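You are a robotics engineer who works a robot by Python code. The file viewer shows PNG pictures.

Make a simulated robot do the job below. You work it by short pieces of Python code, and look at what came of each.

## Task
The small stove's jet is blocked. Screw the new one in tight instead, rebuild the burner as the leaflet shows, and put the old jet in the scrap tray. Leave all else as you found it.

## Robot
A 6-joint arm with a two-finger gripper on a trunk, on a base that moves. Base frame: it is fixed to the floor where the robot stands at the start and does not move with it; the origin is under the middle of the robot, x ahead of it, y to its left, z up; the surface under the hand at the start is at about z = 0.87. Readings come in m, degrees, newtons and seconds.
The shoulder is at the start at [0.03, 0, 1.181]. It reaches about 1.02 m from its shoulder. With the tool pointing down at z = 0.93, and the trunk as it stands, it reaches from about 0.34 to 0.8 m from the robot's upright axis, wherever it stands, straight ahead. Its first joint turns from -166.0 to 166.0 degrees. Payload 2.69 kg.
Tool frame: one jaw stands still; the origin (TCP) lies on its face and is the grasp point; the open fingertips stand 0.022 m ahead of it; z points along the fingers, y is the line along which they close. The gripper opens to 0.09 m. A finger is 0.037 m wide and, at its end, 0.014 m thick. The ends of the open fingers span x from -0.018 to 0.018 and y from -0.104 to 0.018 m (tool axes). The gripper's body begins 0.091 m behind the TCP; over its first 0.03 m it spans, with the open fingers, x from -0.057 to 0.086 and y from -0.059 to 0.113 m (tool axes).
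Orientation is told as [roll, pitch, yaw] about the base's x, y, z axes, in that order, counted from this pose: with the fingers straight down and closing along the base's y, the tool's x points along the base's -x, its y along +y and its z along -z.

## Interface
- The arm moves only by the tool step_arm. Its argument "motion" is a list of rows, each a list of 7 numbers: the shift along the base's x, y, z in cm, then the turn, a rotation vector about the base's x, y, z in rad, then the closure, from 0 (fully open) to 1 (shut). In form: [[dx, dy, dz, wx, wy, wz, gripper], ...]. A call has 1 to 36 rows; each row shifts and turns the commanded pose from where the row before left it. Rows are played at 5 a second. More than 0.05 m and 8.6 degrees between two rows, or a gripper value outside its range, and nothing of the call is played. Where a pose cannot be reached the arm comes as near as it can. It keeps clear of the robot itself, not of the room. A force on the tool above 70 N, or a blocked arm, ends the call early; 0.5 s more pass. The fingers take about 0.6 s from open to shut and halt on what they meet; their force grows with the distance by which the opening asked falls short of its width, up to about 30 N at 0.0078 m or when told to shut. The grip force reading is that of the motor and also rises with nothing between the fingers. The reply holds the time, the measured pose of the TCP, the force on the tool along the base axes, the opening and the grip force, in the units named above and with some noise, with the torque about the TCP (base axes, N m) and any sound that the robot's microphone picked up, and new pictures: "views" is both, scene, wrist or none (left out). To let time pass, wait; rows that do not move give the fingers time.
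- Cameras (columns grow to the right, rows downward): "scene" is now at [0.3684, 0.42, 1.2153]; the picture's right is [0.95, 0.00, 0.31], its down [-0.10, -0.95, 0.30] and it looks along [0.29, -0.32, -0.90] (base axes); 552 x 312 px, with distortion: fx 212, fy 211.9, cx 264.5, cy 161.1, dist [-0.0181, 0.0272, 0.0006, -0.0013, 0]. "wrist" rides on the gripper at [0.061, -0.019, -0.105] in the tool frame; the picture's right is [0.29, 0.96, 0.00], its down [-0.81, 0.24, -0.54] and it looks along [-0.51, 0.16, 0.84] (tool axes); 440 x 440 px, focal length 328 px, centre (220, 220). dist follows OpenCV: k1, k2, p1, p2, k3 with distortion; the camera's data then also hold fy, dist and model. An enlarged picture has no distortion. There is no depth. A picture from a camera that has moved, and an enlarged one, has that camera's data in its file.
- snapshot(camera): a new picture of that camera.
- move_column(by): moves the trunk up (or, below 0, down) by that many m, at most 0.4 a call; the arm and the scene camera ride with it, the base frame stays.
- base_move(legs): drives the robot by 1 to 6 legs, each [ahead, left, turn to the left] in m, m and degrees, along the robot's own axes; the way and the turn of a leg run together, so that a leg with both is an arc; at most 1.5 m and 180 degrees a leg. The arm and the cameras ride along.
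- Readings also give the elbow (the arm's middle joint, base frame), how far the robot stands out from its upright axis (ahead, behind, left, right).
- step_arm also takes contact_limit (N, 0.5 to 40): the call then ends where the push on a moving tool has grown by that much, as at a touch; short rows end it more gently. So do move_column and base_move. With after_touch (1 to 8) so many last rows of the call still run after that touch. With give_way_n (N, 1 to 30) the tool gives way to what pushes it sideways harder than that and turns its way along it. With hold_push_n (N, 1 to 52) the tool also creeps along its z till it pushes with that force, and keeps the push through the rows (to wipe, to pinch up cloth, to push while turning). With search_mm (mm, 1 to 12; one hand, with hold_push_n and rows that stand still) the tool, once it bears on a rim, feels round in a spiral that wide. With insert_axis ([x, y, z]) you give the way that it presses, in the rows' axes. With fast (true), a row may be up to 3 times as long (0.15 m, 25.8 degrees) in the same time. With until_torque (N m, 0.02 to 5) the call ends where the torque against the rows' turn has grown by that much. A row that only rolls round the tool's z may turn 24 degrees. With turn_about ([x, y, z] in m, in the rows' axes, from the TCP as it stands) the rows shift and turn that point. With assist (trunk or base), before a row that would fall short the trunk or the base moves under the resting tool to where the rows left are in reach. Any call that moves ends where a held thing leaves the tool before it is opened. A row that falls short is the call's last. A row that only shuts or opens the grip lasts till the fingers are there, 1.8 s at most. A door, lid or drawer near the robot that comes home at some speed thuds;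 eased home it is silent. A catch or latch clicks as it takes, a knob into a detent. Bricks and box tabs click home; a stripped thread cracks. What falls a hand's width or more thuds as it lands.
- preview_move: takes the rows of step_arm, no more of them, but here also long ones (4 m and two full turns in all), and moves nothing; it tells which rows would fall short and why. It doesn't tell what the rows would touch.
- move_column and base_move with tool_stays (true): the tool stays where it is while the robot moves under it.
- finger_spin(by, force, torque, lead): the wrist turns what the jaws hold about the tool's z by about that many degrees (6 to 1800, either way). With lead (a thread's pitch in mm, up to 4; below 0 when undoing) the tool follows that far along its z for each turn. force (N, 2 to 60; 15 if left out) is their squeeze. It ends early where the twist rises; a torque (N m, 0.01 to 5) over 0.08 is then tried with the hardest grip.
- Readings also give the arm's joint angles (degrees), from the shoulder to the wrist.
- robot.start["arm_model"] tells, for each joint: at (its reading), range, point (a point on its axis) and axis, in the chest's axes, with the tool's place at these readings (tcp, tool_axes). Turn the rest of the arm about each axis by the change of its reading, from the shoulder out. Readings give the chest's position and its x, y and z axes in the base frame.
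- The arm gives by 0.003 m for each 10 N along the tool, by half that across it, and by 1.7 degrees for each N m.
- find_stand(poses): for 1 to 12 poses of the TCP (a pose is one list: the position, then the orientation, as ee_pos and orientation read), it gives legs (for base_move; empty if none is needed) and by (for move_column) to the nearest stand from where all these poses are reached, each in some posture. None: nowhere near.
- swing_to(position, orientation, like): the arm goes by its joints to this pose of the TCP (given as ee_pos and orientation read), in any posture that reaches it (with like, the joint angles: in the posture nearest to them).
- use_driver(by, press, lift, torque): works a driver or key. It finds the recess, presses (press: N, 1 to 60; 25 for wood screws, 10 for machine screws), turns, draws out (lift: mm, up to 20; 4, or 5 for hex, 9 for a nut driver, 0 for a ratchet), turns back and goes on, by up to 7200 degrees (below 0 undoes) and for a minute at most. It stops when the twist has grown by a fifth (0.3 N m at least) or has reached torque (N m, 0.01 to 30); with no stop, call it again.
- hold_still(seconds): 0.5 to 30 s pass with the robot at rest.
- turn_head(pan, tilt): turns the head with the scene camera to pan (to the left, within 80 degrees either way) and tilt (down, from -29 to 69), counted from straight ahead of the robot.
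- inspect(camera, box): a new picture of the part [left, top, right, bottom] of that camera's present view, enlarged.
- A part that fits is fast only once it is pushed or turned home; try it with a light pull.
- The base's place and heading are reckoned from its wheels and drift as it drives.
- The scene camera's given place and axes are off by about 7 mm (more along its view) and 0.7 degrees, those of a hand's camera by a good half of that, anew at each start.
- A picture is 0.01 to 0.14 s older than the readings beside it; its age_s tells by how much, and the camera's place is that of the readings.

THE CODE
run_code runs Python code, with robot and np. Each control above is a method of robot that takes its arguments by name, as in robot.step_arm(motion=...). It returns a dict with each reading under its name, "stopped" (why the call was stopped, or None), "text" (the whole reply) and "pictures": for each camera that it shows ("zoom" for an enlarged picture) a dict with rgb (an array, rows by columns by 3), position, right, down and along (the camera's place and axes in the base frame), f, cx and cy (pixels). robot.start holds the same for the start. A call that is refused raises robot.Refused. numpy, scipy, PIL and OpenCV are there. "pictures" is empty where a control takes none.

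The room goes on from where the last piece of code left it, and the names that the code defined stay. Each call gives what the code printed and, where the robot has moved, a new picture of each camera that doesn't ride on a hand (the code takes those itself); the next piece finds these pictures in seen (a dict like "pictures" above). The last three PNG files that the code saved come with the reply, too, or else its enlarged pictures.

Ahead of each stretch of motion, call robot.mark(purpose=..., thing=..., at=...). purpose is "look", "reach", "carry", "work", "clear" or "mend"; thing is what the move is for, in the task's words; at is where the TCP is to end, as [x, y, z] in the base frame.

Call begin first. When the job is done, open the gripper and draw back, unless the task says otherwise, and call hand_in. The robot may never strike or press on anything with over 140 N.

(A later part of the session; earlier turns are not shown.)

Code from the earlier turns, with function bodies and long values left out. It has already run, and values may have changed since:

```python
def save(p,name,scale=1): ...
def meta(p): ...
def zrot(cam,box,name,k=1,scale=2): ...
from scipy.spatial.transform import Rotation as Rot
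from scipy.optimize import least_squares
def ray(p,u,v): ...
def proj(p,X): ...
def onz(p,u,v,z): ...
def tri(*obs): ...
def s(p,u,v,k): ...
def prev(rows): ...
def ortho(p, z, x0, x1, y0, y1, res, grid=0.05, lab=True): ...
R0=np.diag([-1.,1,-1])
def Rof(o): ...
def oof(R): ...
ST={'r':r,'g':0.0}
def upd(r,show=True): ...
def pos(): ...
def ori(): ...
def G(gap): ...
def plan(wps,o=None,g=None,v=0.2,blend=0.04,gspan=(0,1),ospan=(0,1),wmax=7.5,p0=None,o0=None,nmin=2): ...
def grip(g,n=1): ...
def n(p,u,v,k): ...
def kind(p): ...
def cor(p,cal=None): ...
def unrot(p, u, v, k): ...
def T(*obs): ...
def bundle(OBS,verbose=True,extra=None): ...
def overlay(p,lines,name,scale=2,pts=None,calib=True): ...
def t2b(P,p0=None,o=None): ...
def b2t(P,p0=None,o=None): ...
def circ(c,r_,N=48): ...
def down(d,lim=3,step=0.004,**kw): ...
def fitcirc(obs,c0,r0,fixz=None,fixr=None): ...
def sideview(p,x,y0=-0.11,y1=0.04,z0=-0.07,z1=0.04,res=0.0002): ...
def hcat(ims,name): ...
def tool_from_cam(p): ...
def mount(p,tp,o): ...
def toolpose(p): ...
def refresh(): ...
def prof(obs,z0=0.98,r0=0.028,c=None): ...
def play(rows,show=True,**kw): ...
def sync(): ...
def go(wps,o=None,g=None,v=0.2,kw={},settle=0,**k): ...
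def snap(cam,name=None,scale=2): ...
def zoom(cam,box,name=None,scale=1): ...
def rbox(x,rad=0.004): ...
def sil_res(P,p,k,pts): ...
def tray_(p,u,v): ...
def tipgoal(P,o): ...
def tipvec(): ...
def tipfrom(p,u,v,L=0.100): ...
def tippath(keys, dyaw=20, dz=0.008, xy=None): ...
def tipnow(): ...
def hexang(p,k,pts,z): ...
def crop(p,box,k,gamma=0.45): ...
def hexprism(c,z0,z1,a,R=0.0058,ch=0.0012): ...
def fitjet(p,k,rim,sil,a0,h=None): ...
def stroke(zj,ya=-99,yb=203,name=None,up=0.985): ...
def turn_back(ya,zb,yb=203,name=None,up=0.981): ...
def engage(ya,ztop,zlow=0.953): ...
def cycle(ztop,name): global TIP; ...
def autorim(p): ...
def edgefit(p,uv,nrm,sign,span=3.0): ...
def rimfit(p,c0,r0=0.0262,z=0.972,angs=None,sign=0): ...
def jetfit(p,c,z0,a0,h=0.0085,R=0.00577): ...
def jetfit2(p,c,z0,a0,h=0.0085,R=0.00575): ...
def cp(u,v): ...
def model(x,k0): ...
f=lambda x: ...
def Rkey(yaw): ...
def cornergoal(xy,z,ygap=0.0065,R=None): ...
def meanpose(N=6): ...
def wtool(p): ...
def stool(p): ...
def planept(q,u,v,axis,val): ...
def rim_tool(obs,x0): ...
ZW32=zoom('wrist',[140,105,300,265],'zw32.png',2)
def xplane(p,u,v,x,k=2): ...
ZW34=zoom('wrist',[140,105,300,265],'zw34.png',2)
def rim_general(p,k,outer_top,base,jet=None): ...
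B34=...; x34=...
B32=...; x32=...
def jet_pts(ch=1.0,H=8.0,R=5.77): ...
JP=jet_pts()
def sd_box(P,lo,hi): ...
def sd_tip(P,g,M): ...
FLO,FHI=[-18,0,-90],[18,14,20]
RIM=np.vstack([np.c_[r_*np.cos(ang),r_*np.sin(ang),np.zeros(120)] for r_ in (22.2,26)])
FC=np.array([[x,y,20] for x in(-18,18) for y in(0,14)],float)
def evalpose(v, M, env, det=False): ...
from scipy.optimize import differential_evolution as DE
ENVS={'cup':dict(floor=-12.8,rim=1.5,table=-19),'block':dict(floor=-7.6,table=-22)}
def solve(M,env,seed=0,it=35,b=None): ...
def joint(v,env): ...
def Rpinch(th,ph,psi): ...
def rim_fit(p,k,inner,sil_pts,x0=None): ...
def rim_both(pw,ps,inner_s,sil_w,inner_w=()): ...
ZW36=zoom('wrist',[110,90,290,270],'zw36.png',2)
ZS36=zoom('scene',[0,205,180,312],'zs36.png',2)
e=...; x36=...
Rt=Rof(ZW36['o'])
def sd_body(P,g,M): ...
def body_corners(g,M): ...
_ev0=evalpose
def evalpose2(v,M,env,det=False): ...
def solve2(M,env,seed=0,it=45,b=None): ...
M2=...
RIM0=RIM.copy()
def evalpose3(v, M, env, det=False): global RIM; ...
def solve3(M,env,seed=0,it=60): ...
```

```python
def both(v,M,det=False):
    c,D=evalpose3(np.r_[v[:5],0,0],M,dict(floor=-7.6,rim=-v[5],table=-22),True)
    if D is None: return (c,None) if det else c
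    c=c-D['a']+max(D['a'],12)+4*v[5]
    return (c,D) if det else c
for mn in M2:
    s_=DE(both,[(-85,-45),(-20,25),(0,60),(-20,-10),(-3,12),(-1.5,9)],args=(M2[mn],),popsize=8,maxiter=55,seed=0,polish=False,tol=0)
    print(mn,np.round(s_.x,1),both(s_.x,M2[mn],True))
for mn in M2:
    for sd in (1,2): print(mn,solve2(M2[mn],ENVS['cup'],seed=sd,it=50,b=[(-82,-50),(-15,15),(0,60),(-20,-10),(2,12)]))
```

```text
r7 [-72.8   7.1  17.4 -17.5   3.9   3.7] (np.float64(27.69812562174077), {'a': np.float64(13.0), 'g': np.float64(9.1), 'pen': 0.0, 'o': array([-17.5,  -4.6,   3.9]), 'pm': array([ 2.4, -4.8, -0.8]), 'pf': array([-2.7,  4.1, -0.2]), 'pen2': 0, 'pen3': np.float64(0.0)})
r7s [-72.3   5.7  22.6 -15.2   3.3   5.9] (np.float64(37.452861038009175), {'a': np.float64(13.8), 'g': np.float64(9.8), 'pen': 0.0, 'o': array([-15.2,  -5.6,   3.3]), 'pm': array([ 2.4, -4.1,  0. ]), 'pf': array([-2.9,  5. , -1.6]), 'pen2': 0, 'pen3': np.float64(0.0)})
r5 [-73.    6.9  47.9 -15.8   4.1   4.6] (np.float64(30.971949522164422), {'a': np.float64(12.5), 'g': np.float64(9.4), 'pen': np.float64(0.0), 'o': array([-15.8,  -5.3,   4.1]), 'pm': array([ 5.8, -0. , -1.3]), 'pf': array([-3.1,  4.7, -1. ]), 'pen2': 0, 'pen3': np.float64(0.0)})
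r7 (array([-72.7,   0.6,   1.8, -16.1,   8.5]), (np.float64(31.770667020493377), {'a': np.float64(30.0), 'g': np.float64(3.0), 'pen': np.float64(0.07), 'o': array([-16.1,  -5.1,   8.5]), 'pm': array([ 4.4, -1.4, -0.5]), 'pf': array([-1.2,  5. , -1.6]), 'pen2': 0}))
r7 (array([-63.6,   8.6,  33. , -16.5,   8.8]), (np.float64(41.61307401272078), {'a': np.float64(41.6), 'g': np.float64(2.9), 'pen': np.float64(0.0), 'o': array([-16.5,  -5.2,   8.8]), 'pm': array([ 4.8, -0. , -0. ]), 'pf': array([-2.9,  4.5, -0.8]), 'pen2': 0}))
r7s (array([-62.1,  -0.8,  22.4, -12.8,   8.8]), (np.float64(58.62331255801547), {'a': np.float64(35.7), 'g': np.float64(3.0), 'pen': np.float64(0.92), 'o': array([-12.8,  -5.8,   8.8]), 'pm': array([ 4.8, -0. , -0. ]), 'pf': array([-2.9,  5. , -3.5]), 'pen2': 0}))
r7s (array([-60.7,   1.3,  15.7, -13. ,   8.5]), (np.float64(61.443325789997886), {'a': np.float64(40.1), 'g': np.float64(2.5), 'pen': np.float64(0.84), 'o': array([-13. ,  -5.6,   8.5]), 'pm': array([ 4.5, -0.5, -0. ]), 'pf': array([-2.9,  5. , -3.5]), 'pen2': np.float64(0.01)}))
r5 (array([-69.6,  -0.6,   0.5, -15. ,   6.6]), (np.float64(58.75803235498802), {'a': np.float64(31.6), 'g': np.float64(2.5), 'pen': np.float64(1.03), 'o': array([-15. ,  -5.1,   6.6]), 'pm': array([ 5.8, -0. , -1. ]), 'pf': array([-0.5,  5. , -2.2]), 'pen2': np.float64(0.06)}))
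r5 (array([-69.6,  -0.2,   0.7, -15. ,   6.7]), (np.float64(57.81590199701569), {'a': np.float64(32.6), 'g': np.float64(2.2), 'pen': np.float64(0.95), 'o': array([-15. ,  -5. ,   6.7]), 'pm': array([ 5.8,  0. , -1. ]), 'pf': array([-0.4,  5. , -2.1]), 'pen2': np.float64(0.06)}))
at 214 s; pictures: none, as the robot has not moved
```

```python
def Rlow(th,psi,ph=0):  # -x corner low, fingers pointing along heading psi
    return (Rot.from_euler('z',psi+180,degrees=True)*Rot.from_euler('x',ph,degrees=True)*Rot.from_euler('y',th,degrees=True)).as_matrix()@R0
R70=Rlow(70,54); OJ70=np.array([-0.0155,-0.0054,0.0085]); JT=np.r_[0.4142,0.3535,0.9705]
tgt=JT-R70@OJ70; print(tgt,oof(R70))
HAND=np.array([[x,y,z] for x in(-0.057,0.086) for y in(-0.059,0.113) for z in(-0.091,-0.121)]+[[x,y,z] for x in(-0.018,0.018) for y in(-0.035,0.014) for z in(0.022,-0.03)]+[[0.075*np.cos(a),0.075*np.sin(a),z] for a in np.arange(8)*np.pi/4 for z in(-0.15,-0.25)]+[[x,0.125,z] for x in(-0.04,0.04) for z in(-0.05,-0.17)])
def lowest(rows):
    p=ST['cmd'].copy(); R=ST['cmdR'].copy(); out=[]
    for q in rows:
        p=p+np.array(q[:3])/100; R=Rot.from_rotvec(q[3:6]).as_matrix()@R; Z=(p+HAND@R.T)[:,2]; out.append((round(Z[:8].min(),3),round(Z[8:16].min(),3),round(Z[16:].min(),3)))
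    return out
c0=ST['cmd']
rows=plan([c0+[0,0,0.055],tgt+[0,0,0.065],tgt+[0,0,0.014]],o=oof(R70),g=G(0.011),ospan=(0.25,0.68),v=0.08,blend=0.01,p0=c0,o0=oof(ST['cmdR']),wmax=8.3)
print(len(rows)); print(lowest(rows)[::3])
```

```text
[0.417  0.3482 0.988 ] [   0.   70. -126.]
52
[(np.float64(0.959), np.float64(0.956), np.float64(1.016)), (np.float64(0.962), np.float64(0.959), np.float64(1.018)), (np.float64(0.966), np.float64(0.963), np.float64(1.023)), (np.float64(0.973), np.float64(0.97), np.float64(1.03)), (np.float64(0.981), np.float64(0.978), np.float64(1.037)), (np.float64(0.986), np.float64(0.984), np.float64(1.04)), (np.float64(0.997), np.float64(0.99), np.float64(1.037)), (np.float64(1.019), np.float64(1.001), np.float64(1.027)), (np.float64(1.005), np.float64(1.006), np.float64(1.03)), (np.float64(1.0), np.float64(1.01), np.float64(1.023)), (np.float64(1.001), np.float64(1.009), np.float64(1.023)), (np.float64(1.014), np.float64(1.012), np.float64(1.016)), (np.float64(1.007), np.float64(1.005), np.float64(1.009)), (np.float64(0.999), np.float64(0.997), np.float64(1.001)), (np.float64(0.992), np.float64(0.99), np.float64(0.994)), (np.float64(0.985), np.float64(0.983), np.float64(0.987)), (np.float64(0.981), np.float64(0.979), np.float64(0.983)), (np.float64(0.98), np.float64(0.978), np.float64(0.981))]
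at 214 s; pictures: none, as the robot has not moved
```

```python
rows=plan([c0+[0,0,0.055],tgt+[0,0,0.065],tgt+[0,0,0.014]],o=oof(R70),g=G(0.011),ospan=(0.2,0.78),v=0.1,blend=0.01,p0=c0,o0=oof(ST['cmdR']),wmax=8.5)
L=np.array(lowest(rows)); print(len(rows),L[8:].min(0))
pv=robot.preview_move(motion=[[float(x) for x in q] for q in np.add.reduceat(np.array(rows),np.arange(0,len(rows),2))*[1,1,1,1,1,1,0]+[0,0,0,0,0,0,0.88]]+[[0,0,-1.5,0,0,0,0.88]]); print(pv['text'])
if 'every row' in pv['text']:
    robot.mark(purpose='mend',thing='old jet',at=tgt.tolist())
    play(rows[:9],show=False)
    upd(robot.turn_head(pan=5,tilt=20))
    play(rows[9:]+[[0,0,0,0,0,0,rows[-1][6]]]); print(ST['cmd'],refresh())
    W37=snap('wrist','w37.png'); S37=snap('scene','s37.png',3)
```

```text
37 [0.98  0.977 0.981]
every row is in reach
t: 217.3 | ee_pos: [0.4215, 0.3494, 1.0173] | orientation: [44.2, -41.5, 21.3] | wrist_force: [0.1, -0.2, 1.1] | wrist_torque: [0.02, -0.03, 0.0] | finger_gap: 0.0083 | finger_force: 0.1 | joint angles: [-24.1, 32.4, 0.0, 134.3, 119.1, 50.4, -128.2]
t: 223.2 | ee_pos: [0.417, 0.3469, 1.001] | orientation: [0.6, 69.8, -125.5] | wrist_force: [-0.6, 1.1, 0.2] | wrist_torque: [-0.02, 0.01, 0.0] | finger_gap: 0.0104 | finger_force: 0.0 | joint angles: [-33.1, 41.1, 0.0, 144.1, 159.8, 74.8, -2.2]
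   > joints allow a turn about the tool's z of: [170.0, -170.0]
[0.417  0.3482 1.002 ] (array([0.4167, 0.3462, 1.0008]), array([   0.5919,   69.8118, -125.4425]))
at 223 s; pictures: scene, w37.png, s37.png
```

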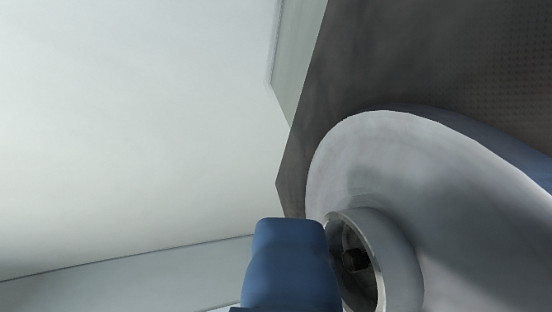

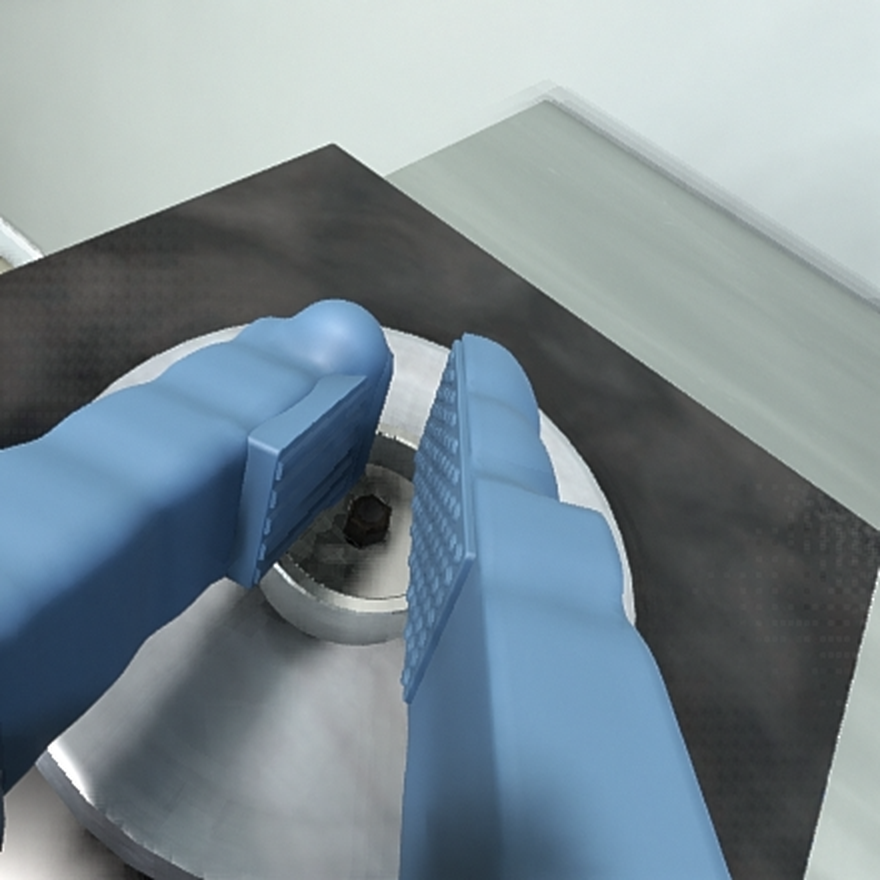

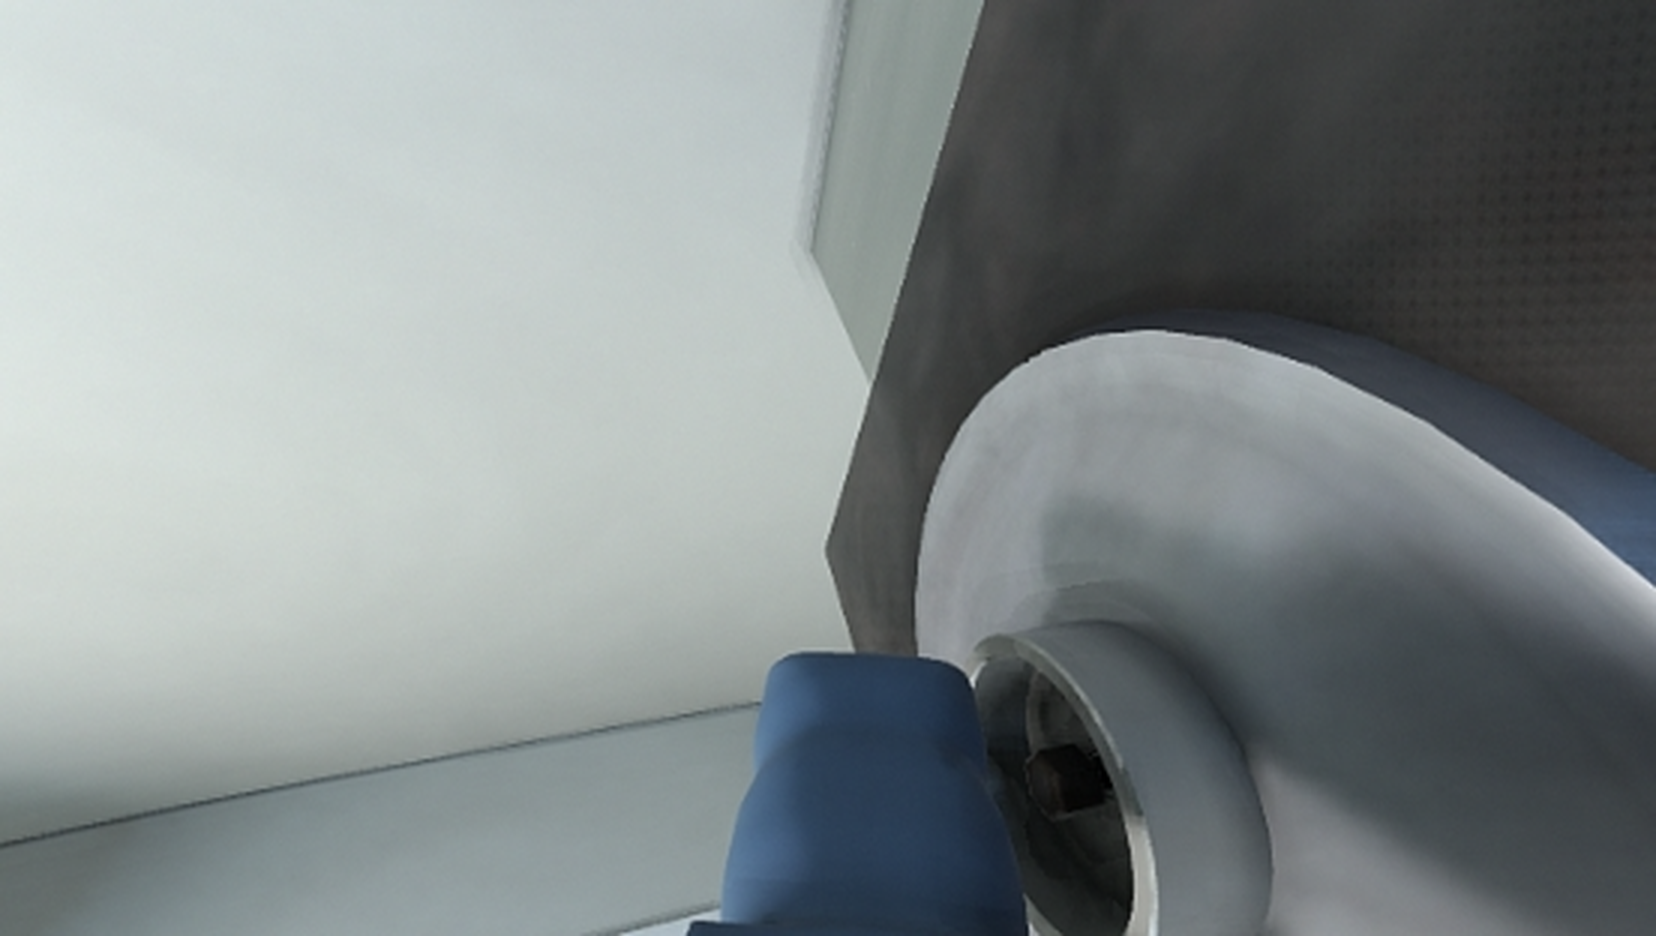

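```python
BW=[130,195,250,315]; BS=[250,195,420,312]
ZW37=zoom('wrist',BW,'zw37.png',2); ZS37=zoom('scene',BS,'zs37.png',3)
SPOS=np.mean([b2t(p['position'],p['tcp'],p['o']) for p in (ZS37,S37)],0); print(SPOS)
```

```text
[ 0.0094  0.0802 -0.062 ]
at 223 s; pictures: zw37.png, zs37.png
```

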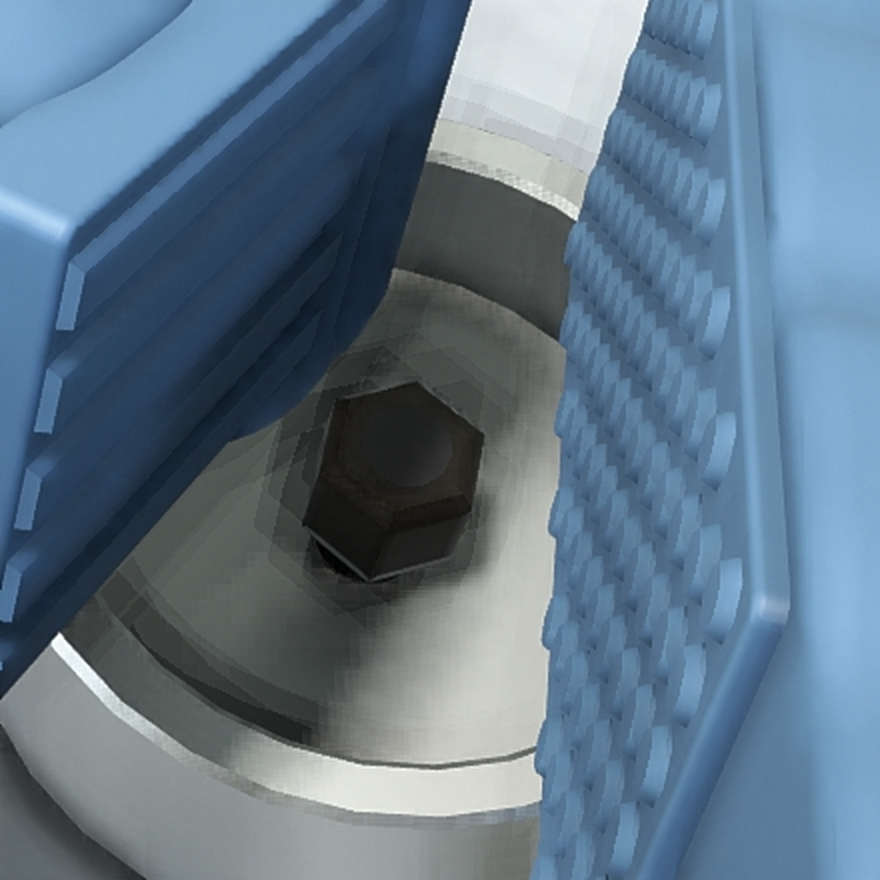

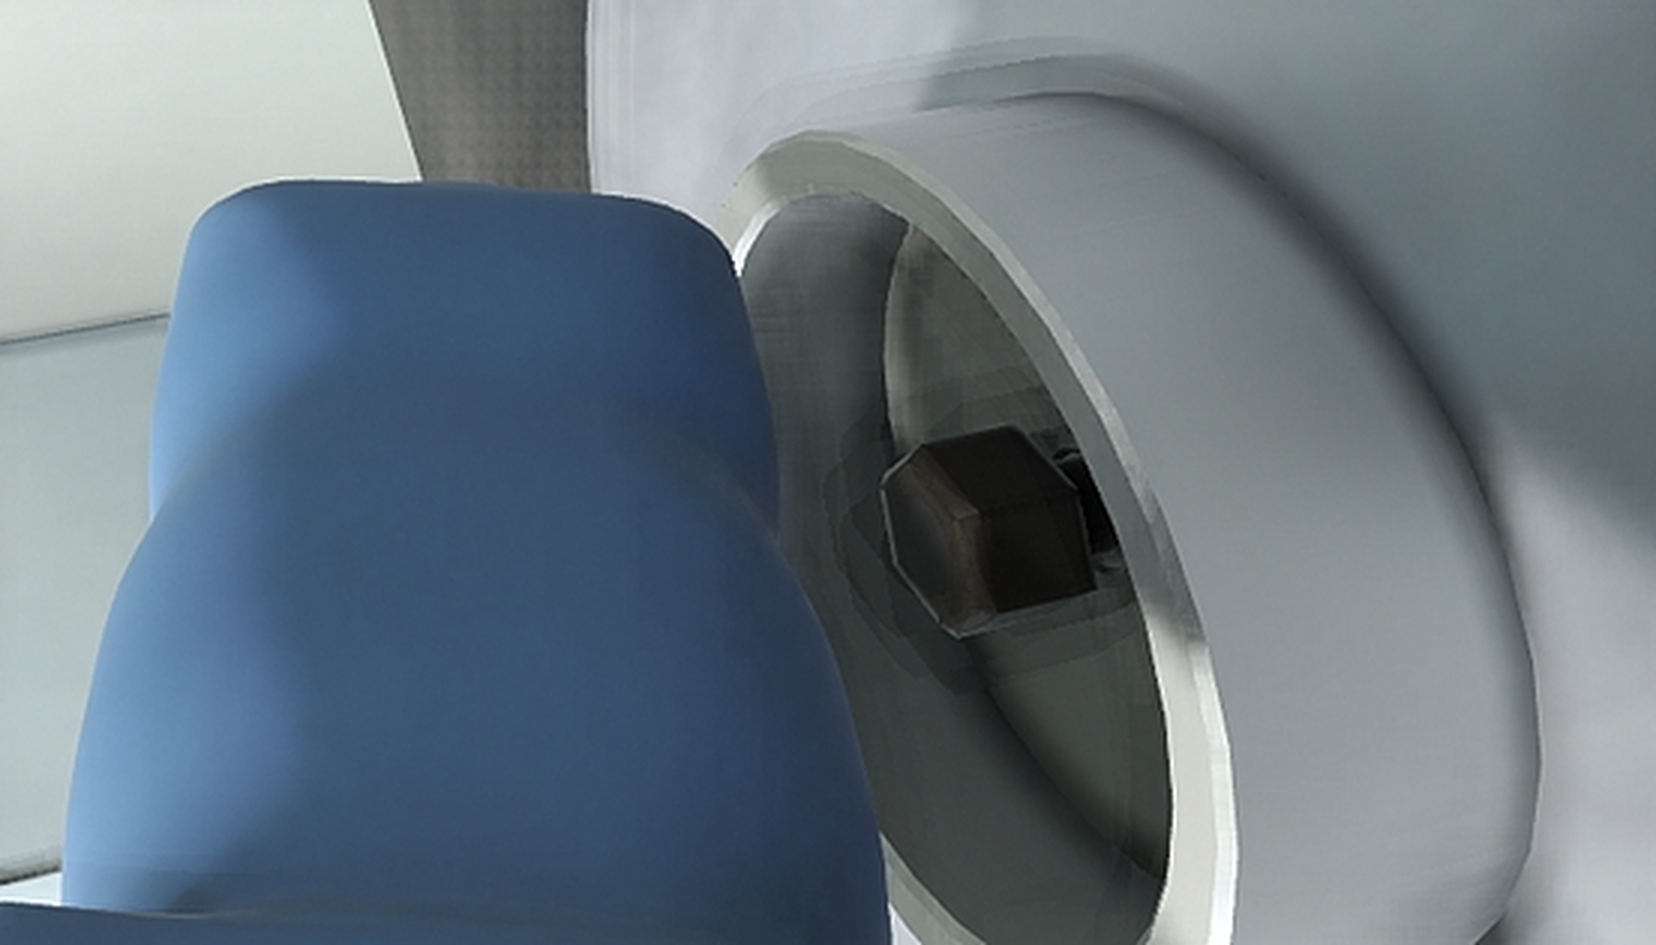

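```python
def stool(p):
    q=dict(p); q['position']=SPOS.copy(); Rt=Rof(p['o']); 
    for k_ in('right','down','along'): q[k_]=np.array(p[k_])@Rt
    return cor(q)
X,e=tri((wtool(ZW37),405/2,446/2),(stool(ZS37),921/3,545/3)); Rt=Rof(ZW37['o']); print(X*1000,e,'world rel',Rt@X*1000)
def rim2(obs,x0):
    def f(x):
        out=[]
        for q,k,Rt,pts in obs:
            uv=proj(q,np.array(circ(x,0.0224,720))@Rt)*k
            for u,v in pts:
                dd=np.linalg.norm(uv-[u,v],axis=1); i=dd.argmin(); t=uv[(i+1)%720]-uv[i-1]; t/=np.linalg.norm(t); w_=np.array([u,v])-uv[i]; out.append((t[0]*w_[1]-t[1]*w_[0])/(q['f']*k)*140)
        return out
    s_=least_squares(f,x0,x_scale=1e-3); return s_.x,np.round(s_.fun,1)
x37,e=rim2([(wtool(ZW37),2,Rt,[(440,152),(520,178),(575,207),(440,768),(330,755),(220,722),(130,662),(530,750)]),(stool(ZS37),3,Rt,[(830,190),(920,232),(1020,350),(1110,510),(1165,700),(1170,850),(765,210)])],Rt@X+[0,0,0.0015]); print('rim',x37*1000,e)
print('want',R70@OJ70*1000)
# hex heading
P=[]
for u,v in [(303,523),(371,580),(453,552)]:
    o_,d=ray(wtool(ZW37),u/2,v/2); o_,d=Rt@o_,Rt@d; P.append(o_+d*((Rt@X)[2]-0.008-o_[2])/d[2])
dP=np.diff(np.array(P),axis=0); print(np.degrees(np.arctan2(dP[:,1],dP[:,0]))%60,np.linalg.norm(dP,axis=1)*1000,np.array(P)*1000)
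```

```text
[-28.3917  -5.8632  11.9003] [1.8, 1.8] world rel [ -3.8486   4.4913 -30.775 ]
rim [ -4.3665   2.1454 -26.4241] [-1.2 -1.6 -1.8  0.2  0.7  1.8  2.5 -0.6  1.6  1.1  0.2 -0.  -1.  -2.6
  1.5]
want [ -2.7899   5.3471 -17.4724]
[54.0018 58.1787] [5.8243 5.9321] [[-10.8206   4.0023 -38.775 ]
 [ -8.4515  -1.3184 -38.775 ]
 [ -2.5224  -1.5069 -38.775 ]]
at 223 s; pictures: none, as the robot has not moved
```

```python
SROT=np.zeros(6)
def stool(p,c=None):
    c=SROT if c is None else c
    q=dict(p); q['position']=SPOS.copy()
    q['right'],q['down'],q['along']=SAX.T
    q=cor(q); Rc=np.stack([q['right'],q['down'],q['along']],1); q['position']=q['position']+Rc@c[:3]; q['right'],q['down'],q['along']=(Rc@Rot.from_rotvec(c[3:]).as_matrix()).T
    return q
SAX=Rof(ZS37['o']).T@np.stack([ZS37['right'],ZS37['down'],ZS37['along']],1)
def circres(q,k,Rt,x,r_,pts):
    uv=proj(q,np.array(circ(x,r_,720))@Rt)*k; out=[]
    for u,v in pts:
        i=np.linalg.norm(uv-[u,v],axis=1).argmin(); t=uv[(i+1)%720]-uv[(i-1)%720]; t/=np.linalg.norm(t); w_=np.array([u,v])-uv[i]; out.append((t[0]*w_[1]-t[1]*w_[0])/(q['f']*k)*140)
    return out
wi=[(440,152),(520,178),(575,207),(440,768),(330,755),(220,722),(130,662),(530,750)]; wo=[(450,120),(530,145),(430,816),(300,799),(180,749),(530,803)]
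si=[(830,190),(920,232),(1020,350),(1110,510),(1165,700),(1170,850),(765,210)]
def f(z):
    qs=stool(ZS37,z[6:]); qw=wtool(ZW37); x=z[:3]; J=z[3:6]
    out=circres(qw,2,Rt,x,0.0225,wi)+circres(qw,2,Rt,x,0.0256,wo)+circres(qs,3,Rt,x,0.0224,si)
    out+=list((proj(qw,J@Rt)[0]*2-[405,446])/(qw['f']*2)*140*2)+list((proj(qs,J@Rt)[0]*3-[921,545])/(qs['f']*3)*120*2)
    out+=list((J-x-[0,0,-0.0015])/0.0006*0.25)+list(z[6:9]/0.0015*0.25)+list(z[9:]/np.radians(1)*0.25)
    return out
s_=least_squares(f,np.r_[x37,Rt@X,np.zeros(6)],x_scale=1e-3); z=s_.x; SROT=z[6:]; print(z[:6]*1000,z[6:9]*1000,np.degrees(z[9:]),np.round(s_.fun,1))
J37=z[3:6]; dlt=J37-R70@OJ70; print('shift',dlt*1000,'in tool now',J37@Rt*1000)
```

```text
[ -5.5562   4.5094 -30.5397  -4.9899   3.8248 -32.0018] [ 0.7318  0.3345 -1.1176] [-0.7002  0.7055 -0.453 ] [-0.   0.   0.1  0.1 -0.1  0.3  0.5  0.  -0.1  0.  -0.1 -0.2 -0.3 -0.
  0.   0.1 -0.2  0.1  0.1 -0.1 -0.  -0.1 -0.  -0.  -0.   0.2 -0.3  0.
  0.1  0.1 -0.2 -0.2  0.2 -0.1]
shift [ -2.2     -1.5223 -14.5294] in tool now [-29.959   -6.3991  11.1873]
at 223 s; pictures: none, as the robot has not moved
```

```python
play([[dlt[0]*50,dlt[1]*50,-0.25,0,0,0,G(0.006)]]*2+[[0,0,0,0,0,0,G(0.006)]],show=False)
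r=down(0.011,lim=3,step=0.002); print(refresh())
ZW38=zoom('wrist',BW,'zw38.png',2); ZS38=zoom('scene',BS,'zs38.png',2)
```

```text
t: 225.8 | ee_pos: [0.4161, 0.3445, 0.9848] | orientation: [0.5, 69.6, -125.4] | wrist_force: [0.9, -0.6, 0.3] | wrist_torque: [0.01, 0.0, 0.01] | finger_gap: 0.0056 | finger_force: 0.0 | joint angles: [-33.0, 43.9, 0.0, 143.7, 159.9, 76.9, -3.0]
   > joints allow a turn about the tool's z of: [170.0, -170.0]
(array([0.4162, 0.3431, 0.9855]), array([   0.5231,   69.6297, -125.5293]))
at 226 s; pictures: scene, zw38.png, zs38.png
```

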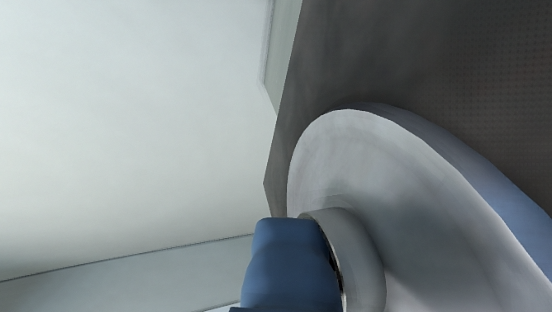

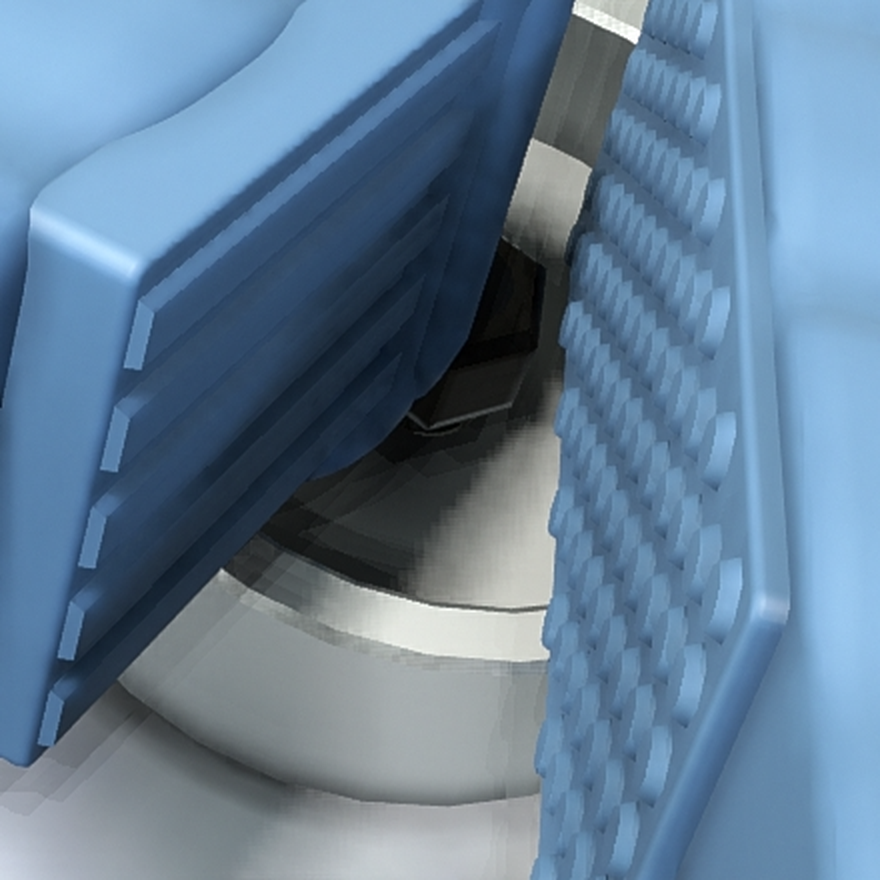

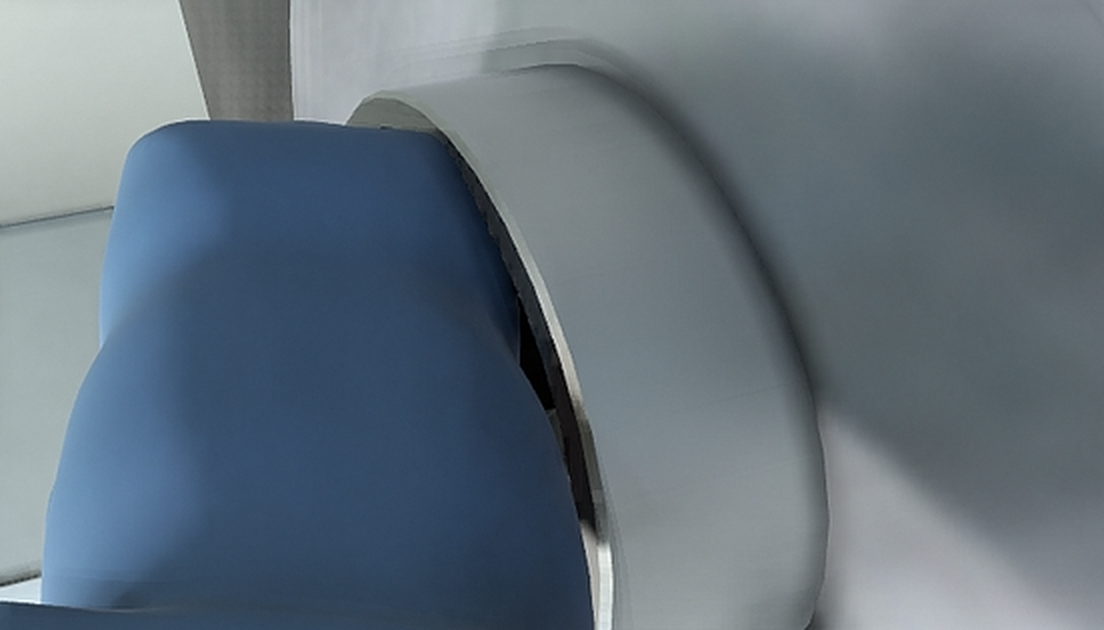

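```python
def cupfit(pw,ps,wi,wo,si,so,x0,ks=2):
    Rt=Rof(pw['o']); qw=wtool(pw); qs=stool(ps)
    f=lambda x: circres(qw,2,Rt,x,0.0225,wi)+circres(qw,2,Rt,x,0.0256,wo)+circres(qs,ks,Rt,x,0.0224,si)+circres(qs,ks,Rt,x,0.0256,so)
    s_=least_squares(f,x0,x_scale=1e-3); return s_.x,np.round(s_.fun,1),Rt
x38,e,Rt=cupfit(ZW38,ZS38,[(585,8),(632,28),(500,610),(390,591),(280,552)],[(500,661),(380,644),(280,607)],[(585,520),(555,385),(500,245)],[(385,97),(352,115)],[-0.003,0.006,-0.014]); print(x38*1000,e)
J=(x38+[0.0005,-0.0006,-0.0015])@Rt; print('jet top in tool',J*1000)
P=[]
for u,v in [(428,428),(511,405)]:
    o_,d=ray(wtool(ZW38),u/2,v/2); o_,d=Rt@o_,Rt@d; P.append(o_+d*(x38[2]-0.0095-o_[2])/d[2])
print(np.array(P)@Rt*1000)
rimT=np.array(circ(x38,0.0222,360))@Rt*1000; print('fixed box clearance',sd_box(rimT,FLO,FHI).min(),rimT[sd_box(rimT,FLO,FHI).argmin()],'moving body',sd_body(rimT,5.6,M2['r7']).min())
```

```text
[ -3.5555   6.7288 -15.3585] [ 0.   0.3  0.2 -0.2 -0.   0.1 -0.1 -0.3  0.5 -0.1 -0.2 -0.2 -0. ]
jet top in tool [-14.6861  -6.129    8.8238]
[[-24.2116  -5.8382   6.155 ]
 [-23.1763  -1.0532   8.9872]]
fixed box clearance -1.4023431557356218 [-9.5203 12.5313 18.5977] moving body -0.4087789555903427
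at 226 s; pictures: none, as the robot has not moved
```

```python
fw=np.array([np.cos(np.radians(54)),np.sin(np.radians(54)),0]); yT=Rof(ori())[:,1]
rows=[[*((0.001*fw-0.0004*yT)*100),0,0,0,ST['g']]]*3+[[*((0.001*fw)*100),0,0,0,ST['g']]]*3
r=play(rows,contact_limit=3); print(refresh())
ZW39=zoom('wrist',BW,'zw39.png',2); ZS39=zoom('scene',BS,'zs39.png',2)
```

```text
t: 227.1 | ee_pos: [0.4159, 0.3472, 0.9859] | orientation: [0.5, 69.6, -125.4] | wrist_force: [0.1, -0.2, 2.0] | wrist_torque: [0.02, 0.03, 0.01] | finger_gap: 0.005 | finger_force: 0.3 | joint angles: [-33.3, 43.9, 0.0, 143.4, 160.1, 76.7, -2.9] | stopped: stopped in row 4: the force on the tool changed by as much as was asked; the commanded pose now lies on the row's line, as far along as the tool got
   > joints allow a turn about the tool's z of: [170.0, -170.0]
   > stopped in row 4: the force on the tool changed by as much as was asked; the commanded pose now lies on the row's line, as far along as the tool got
(array([0.4156, 0.3463, 0.9846]), array([   0.5953,   69.6029, -125.39  ]))
at 227 s; pictures: scene, zw39.png, zs39.png
```

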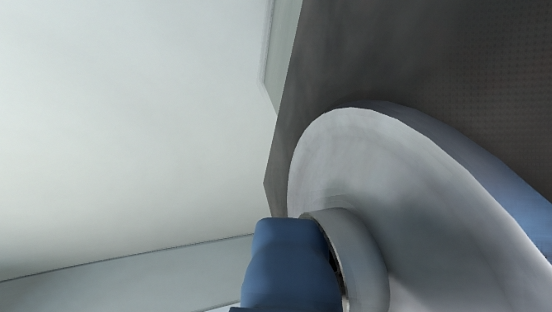

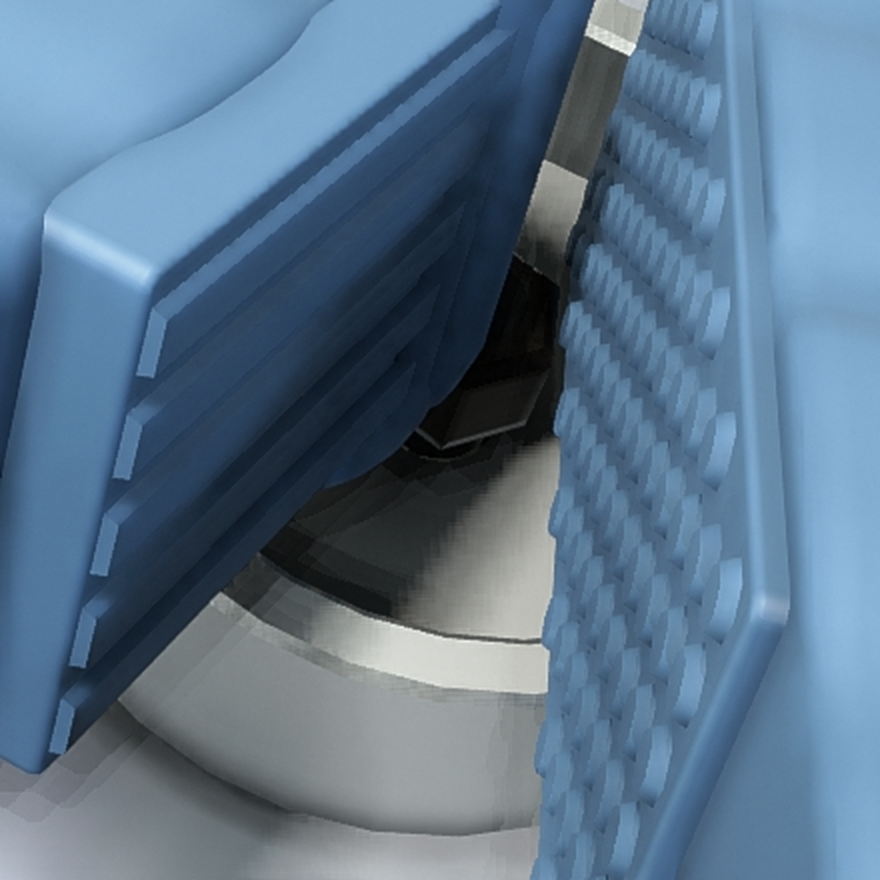

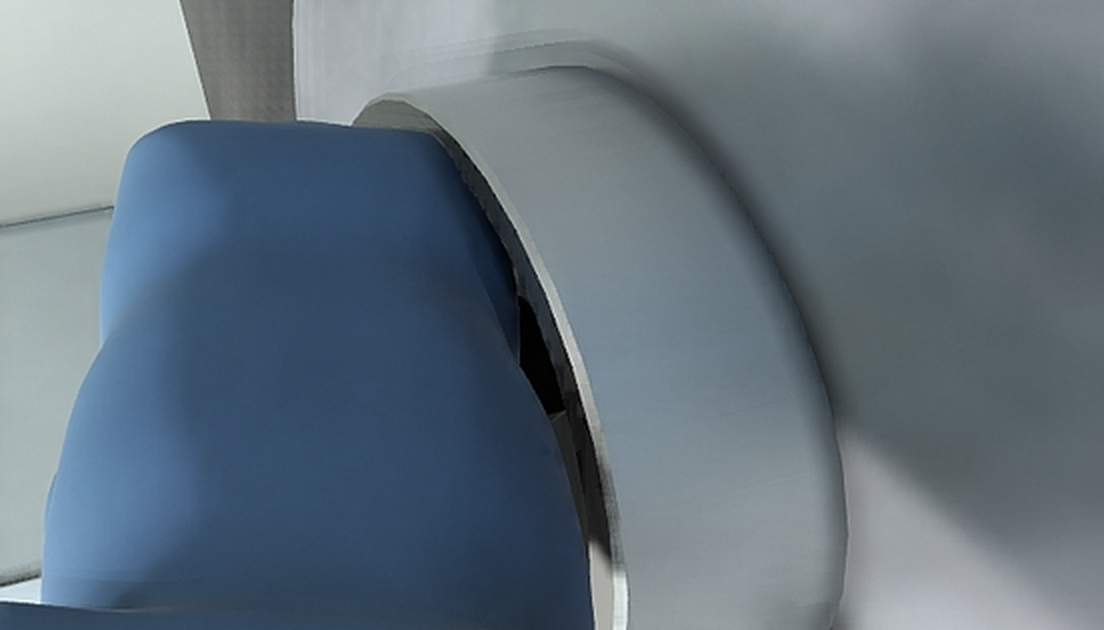

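```python
r=play([[0,0,0,0,0,0,G(0.002)]])
ZW40=zoom('wrist',BW,'zw40.png',2); ZS40=zoom('scene',BS,'zs40.png',2)
```

```text
t: 228.8 | ee_pos: [0.4153, 0.3471, 0.9854] | orientation: [0.3, 69.9, -125.9] | wrist_force: [-0.2, -0.7, 1.1] | wrist_torque: [-0.03, 0.03, 0.01] | finger_gap: 0.0019 | finger_force: 0.0 | joint angles: [-33.2, 44.1, 0.0, 143.5, 160.1, 77.0, -2.9] | stopped: stopped in row 1: the held thing left the tool; the commanded pose is now the measured one
   > mean force: [0.2, -0.48, 1.33]
   > joints allow a turn about the tool's z of: [170.0, -170.0]
   > stopped in row 1: the held thing left the tool; the commanded pose is now the measured one
at 229 s; pictures: scene, zw40.png, zs40.png
```

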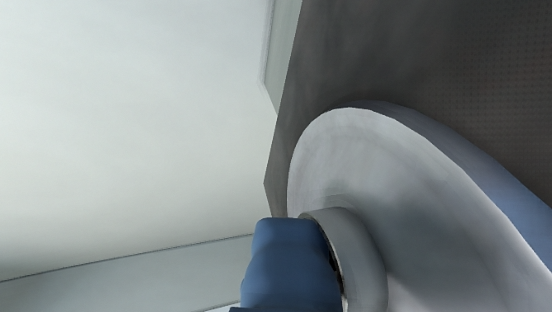

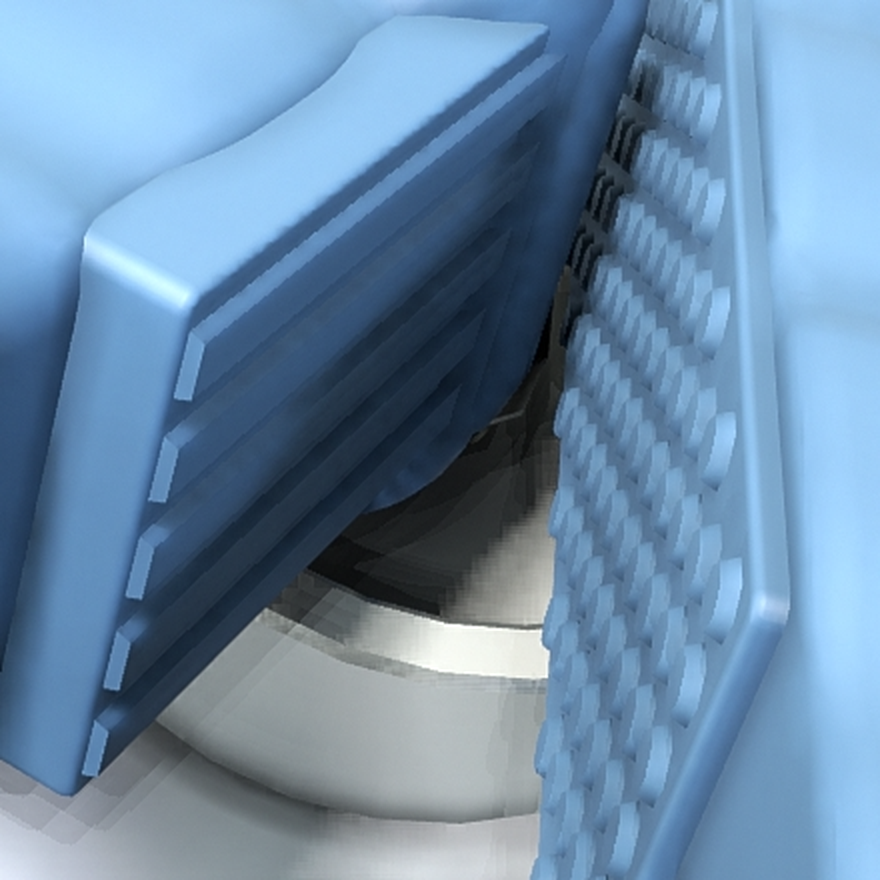

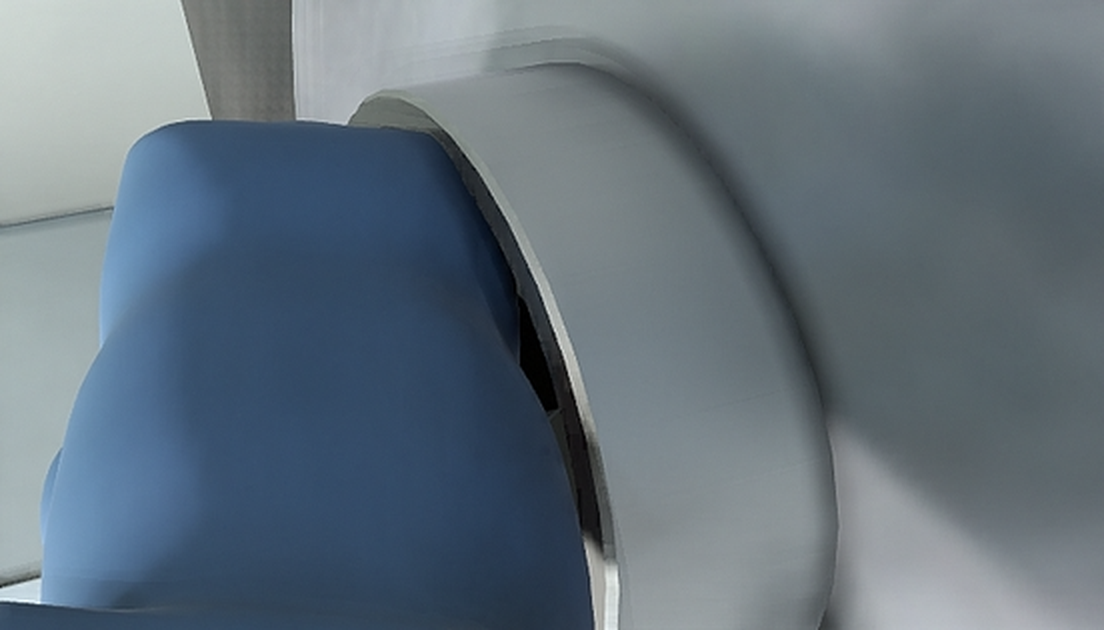

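```python
x39,e,Rt39=cupfit(ZW39,ZS39,[(595,31),(630,49),(500,640),(390,617),(280,574)],[(500,692),(380,672),(280,632)],[(596,520),(563,385),(505,245)],[(390,99),(358,117)],[-0.003,0.006,-0.014]); print(x39*1000,e)
x40,e,Rt40=cupfit(ZW40,ZS40,[(500,626),(390,605),(310,574)],[(500,677),(380,659),(290,623)],[(588,520),(557,385),(501,245)],[(385,96),(353,115)],[-0.003,0.006,-0.014]); print(x40*1000,e)
def ringT(x,Rt): return np.vstack([np.array(circ(x,r_,180))@Rt*1000 for r_ in (0.0222,0.024,0.026)])
STATES={'32':(ringT(x32@B32@Rof(ZW32['o']).T,Rof(ZW32['o'])),10.5,'free'),'34':(ringT(x34@B34@Rof(ZW34['o']).T,Rof(ZW34['o'])),12.6,'fix'),'36':(ringT(x36,Rof(ZW36['o'])),7.8,'mov'),'38':(ringT(x38,Rof(ZW38['o'])),5.6,'free'),'39':(ringT(x39,Rt39),5.0,'mov?'),'40':(ringT(x40,Rt40),1.9,'fix?')}
for k_,(P,g,w_) in STATES.items():
    Pm=P[(P[:,1]<-12)&(np.abs(P[:,0])<20)&(P[:,2]<9)][:181]; Pf=P[:181]; d=sd_box(Pf,FLO,FHI)
    print(k_,w_,'gap',g,'fixed:',np.round(d.min(),1),np.round(Pf[d.argmin()],1))
    Q=P[:181]; Q=Q[(Q[:,1]<-12)&(np.abs(Q[:,0])<21)&(Q[:,2]<9)][::3]; print('   ',np.round(Q+[0,g,0],1).tolist())
    Q=P[:181]; Q=Q[(Q[:,1]>8)&(np.abs(Q[:,0])<21)&(Q[:,2]<23)][::4]; print('   F',np.round(Q,1).tolist())
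print('jet 40',(x40+[0.0005,-0.0006,-0.0015])@Rt40*1000)
```

```text
[ -3.912    4.8749 -15.1072] [-0.1 -0.1  0.2 -0.2 -0.2  0.1 -0.1 -0.3  0.5 -0.2 -0.3 -0.  -0. ]
[ -3.5272   5.5012 -14.9265] [ 0.2 -0.1 -0.2  0.  -0.  -0.3  0.5 -0.1 -0.3 -0.1 -0. ]
32 free gap 10.5 fixed: -0.5 [17.5 13.1  4.2]
    [[20.7, -10.1, 0.8], [19.5, -11.7, 1.9], [18.2, -13.2, 3.2], [16.8, -14.4, 4.6], [15.4, -15.5, 6.0], [13.8, -16.3, 7.5]]
   F [[-1.4, 10.9, 22.9], [0.3, 12.8, 21.2], [2.2, 14.3, 19.3], [4.3, 15.5, 17.3], [6.4, 16.2, 15.2], [8.6, 16.5, 13.0], [10.8, 16.4, 10.8], [13.0, 15.9, 8.7], [15.1, 14.9, 6.6], [17.0, 13.5, 4.7], [18.9, 11.8, 2.9], [20.5, 9.7, 1.2]]
34 fix gap 12.6 fixed: -0.1 [ 1.3 13.8 19.9]
    [[20.6, -8.5, 0.7], [19.4, -10.0, 1.9], [18.0, -11.3, 3.3], [16.5, -12.3, 4.7], [14.9, -13.1, 6.2], [13.3, -13.7, 7.8]]
   F [[-1.6, 10.2, 22.7], [-0.0, 12.4, 21.2], [1.8, 14.2, 19.4], [3.7, 15.6, 17.5], [5.8, 16.7, 15.5], [8.0, 17.3, 13.3], [10.2, 17.6, 11.2], [12.4, 17.3, 9.0], [14.5, 16.7, 6.9], [16.6, 15.6, 4.9], [18.6, 14.2, 2.9], [20.3, 12.4, 1.2]]
36 mov gap 7.8 fixed: 8.3 [23.1  8.2 26.5]
    [[20.5, -17.3, -2.5], [18.8, -18.3, -1.3], [17.0, -19.1, 0.0], [15.4, -19.7, 1.5], [13.7, -20.0, 3.2], [12.2, -20.2, 4.9], [10.8, -20.2, 6.7], [9.4, -20.0, 8.6]]
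   F []
38 free gap 5.6 fixed: -1.3 [-9.6 12.7 18.3]
    [[-13.1, -23.5, 8.4], [-14.0, -23.4, 6.3], [-14.8, -23.0, 4.1], [-15.5, -22.4, 2.0], [-16.3, -21.6, -0.0], [-17.0, -20.5, -2.0], [-17.7, -19.2, -3.8], [-18.3, -17.8, -5.5], [-18.9, -16.1, -7.0], [-19.4, -14.3, -8.4], [-19.9, -12.4, -9.6], [-20.2, -10.3, -10.5], [-20.5, -8.1, -11.3]]
   F [[-8.7, 11.1, 20.7], [-7.9, 9.1, 23.0], [-18.2, 10.1, -4.9], [-17.4, 11.9, -2.5], [-16.4, 13.4, 0.0], [-15.4, 14.5, 2.8], [-14.3, 15.1, 5.6], [-13.3, 15.3, 8.5], [-12.2, 15.1, 11.4], [-11.1, 14.5, 14.2], [-10.1, 13.4, 17.0], [-9.2, 11.9, 19.5]]
39 mov? gap 5.0 fixed: -1.6 [-9.3 12.3 18.4]
    [[-12.7, -23.2, 9.0], [-13.5, -23.3, 6.8], [-14.3, -23.2, 4.6], [-15.1, -22.8, 2.5], [-15.9, -22.2, 0.4], [-16.6, -21.4, -1.7], [-17.4, -20.3, -3.6], [-18.0, -19.1, -5.4], [-18.7, -17.6, -7.1], [-19.3, -16.0, -8.7], [-19.8, -14.1, -10.0], [-20.2, -12.2, -11.2], [-20.6, -10.1, -12.2], [-20.9, -8.0, -13.0]]
   F [[-9.1, 11.9, 19.0], [-8.2, 9.9, 21.3], [-19.5, 8.2, -9.1], [-18.8, 10.4, -7.1], [-18.0, 12.3, -4.8], [-17.0, 13.9, -2.3], [-16.0, 15.0, 0.4], [-15.0, 15.8, 3.2], [-13.9, 16.1, 6.1], [-12.8, 16.0, 9.0], [-11.8, 15.5, 11.8], [-10.7, 14.5, 14.6], [-9.8, 13.2, 17.2]]
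40 fix? gap 1.9 fixed: -1.3 [-9.1 12.7 18.4]
    [[-12.6, -26.4, 8.8], [-13.4, -26.4, 6.6], [-14.2, -26.2, 4.5], [-15.0, -25.7, 2.3], [-15.8, -25.1, 0.2], [-16.5, -24.2, -1.8], [-17.2, -23.0, -3.7], [-17.9, -21.7, -5.5], [-18.5, -20.2, -7.1], [-19.0, -18.5, -8.6], [-19.5, -16.6, -9.9], [-19.9, -14.6, -11.0], [-20.3, -12.5, -11.9], [-20.5, -10.3, -12.6]]
   F [[-8.7, 11.9, 19.6], [-7.9, 9.9, 21.9], [-18.9, 8.8, -8.1], [-18.1, 10.9, -6.0], [-17.3, 12.7, -3.6], [-16.3, 14.2, -1.1], [-15.3, 15.2, 1.7], [-14.3, 15.9, 4.5], [-13.2, 16.1, 7.4], [-12.1, 15.9, 10.3], [-11.1, 15.2, 13.1], [-10.1, 14.2, 15.9], [-9.1, 12.7, 18.4]]
jet 40 [-14.6536  -5.351    7.7236]
at 229 s; pictures: none, as the robot has not moved
```

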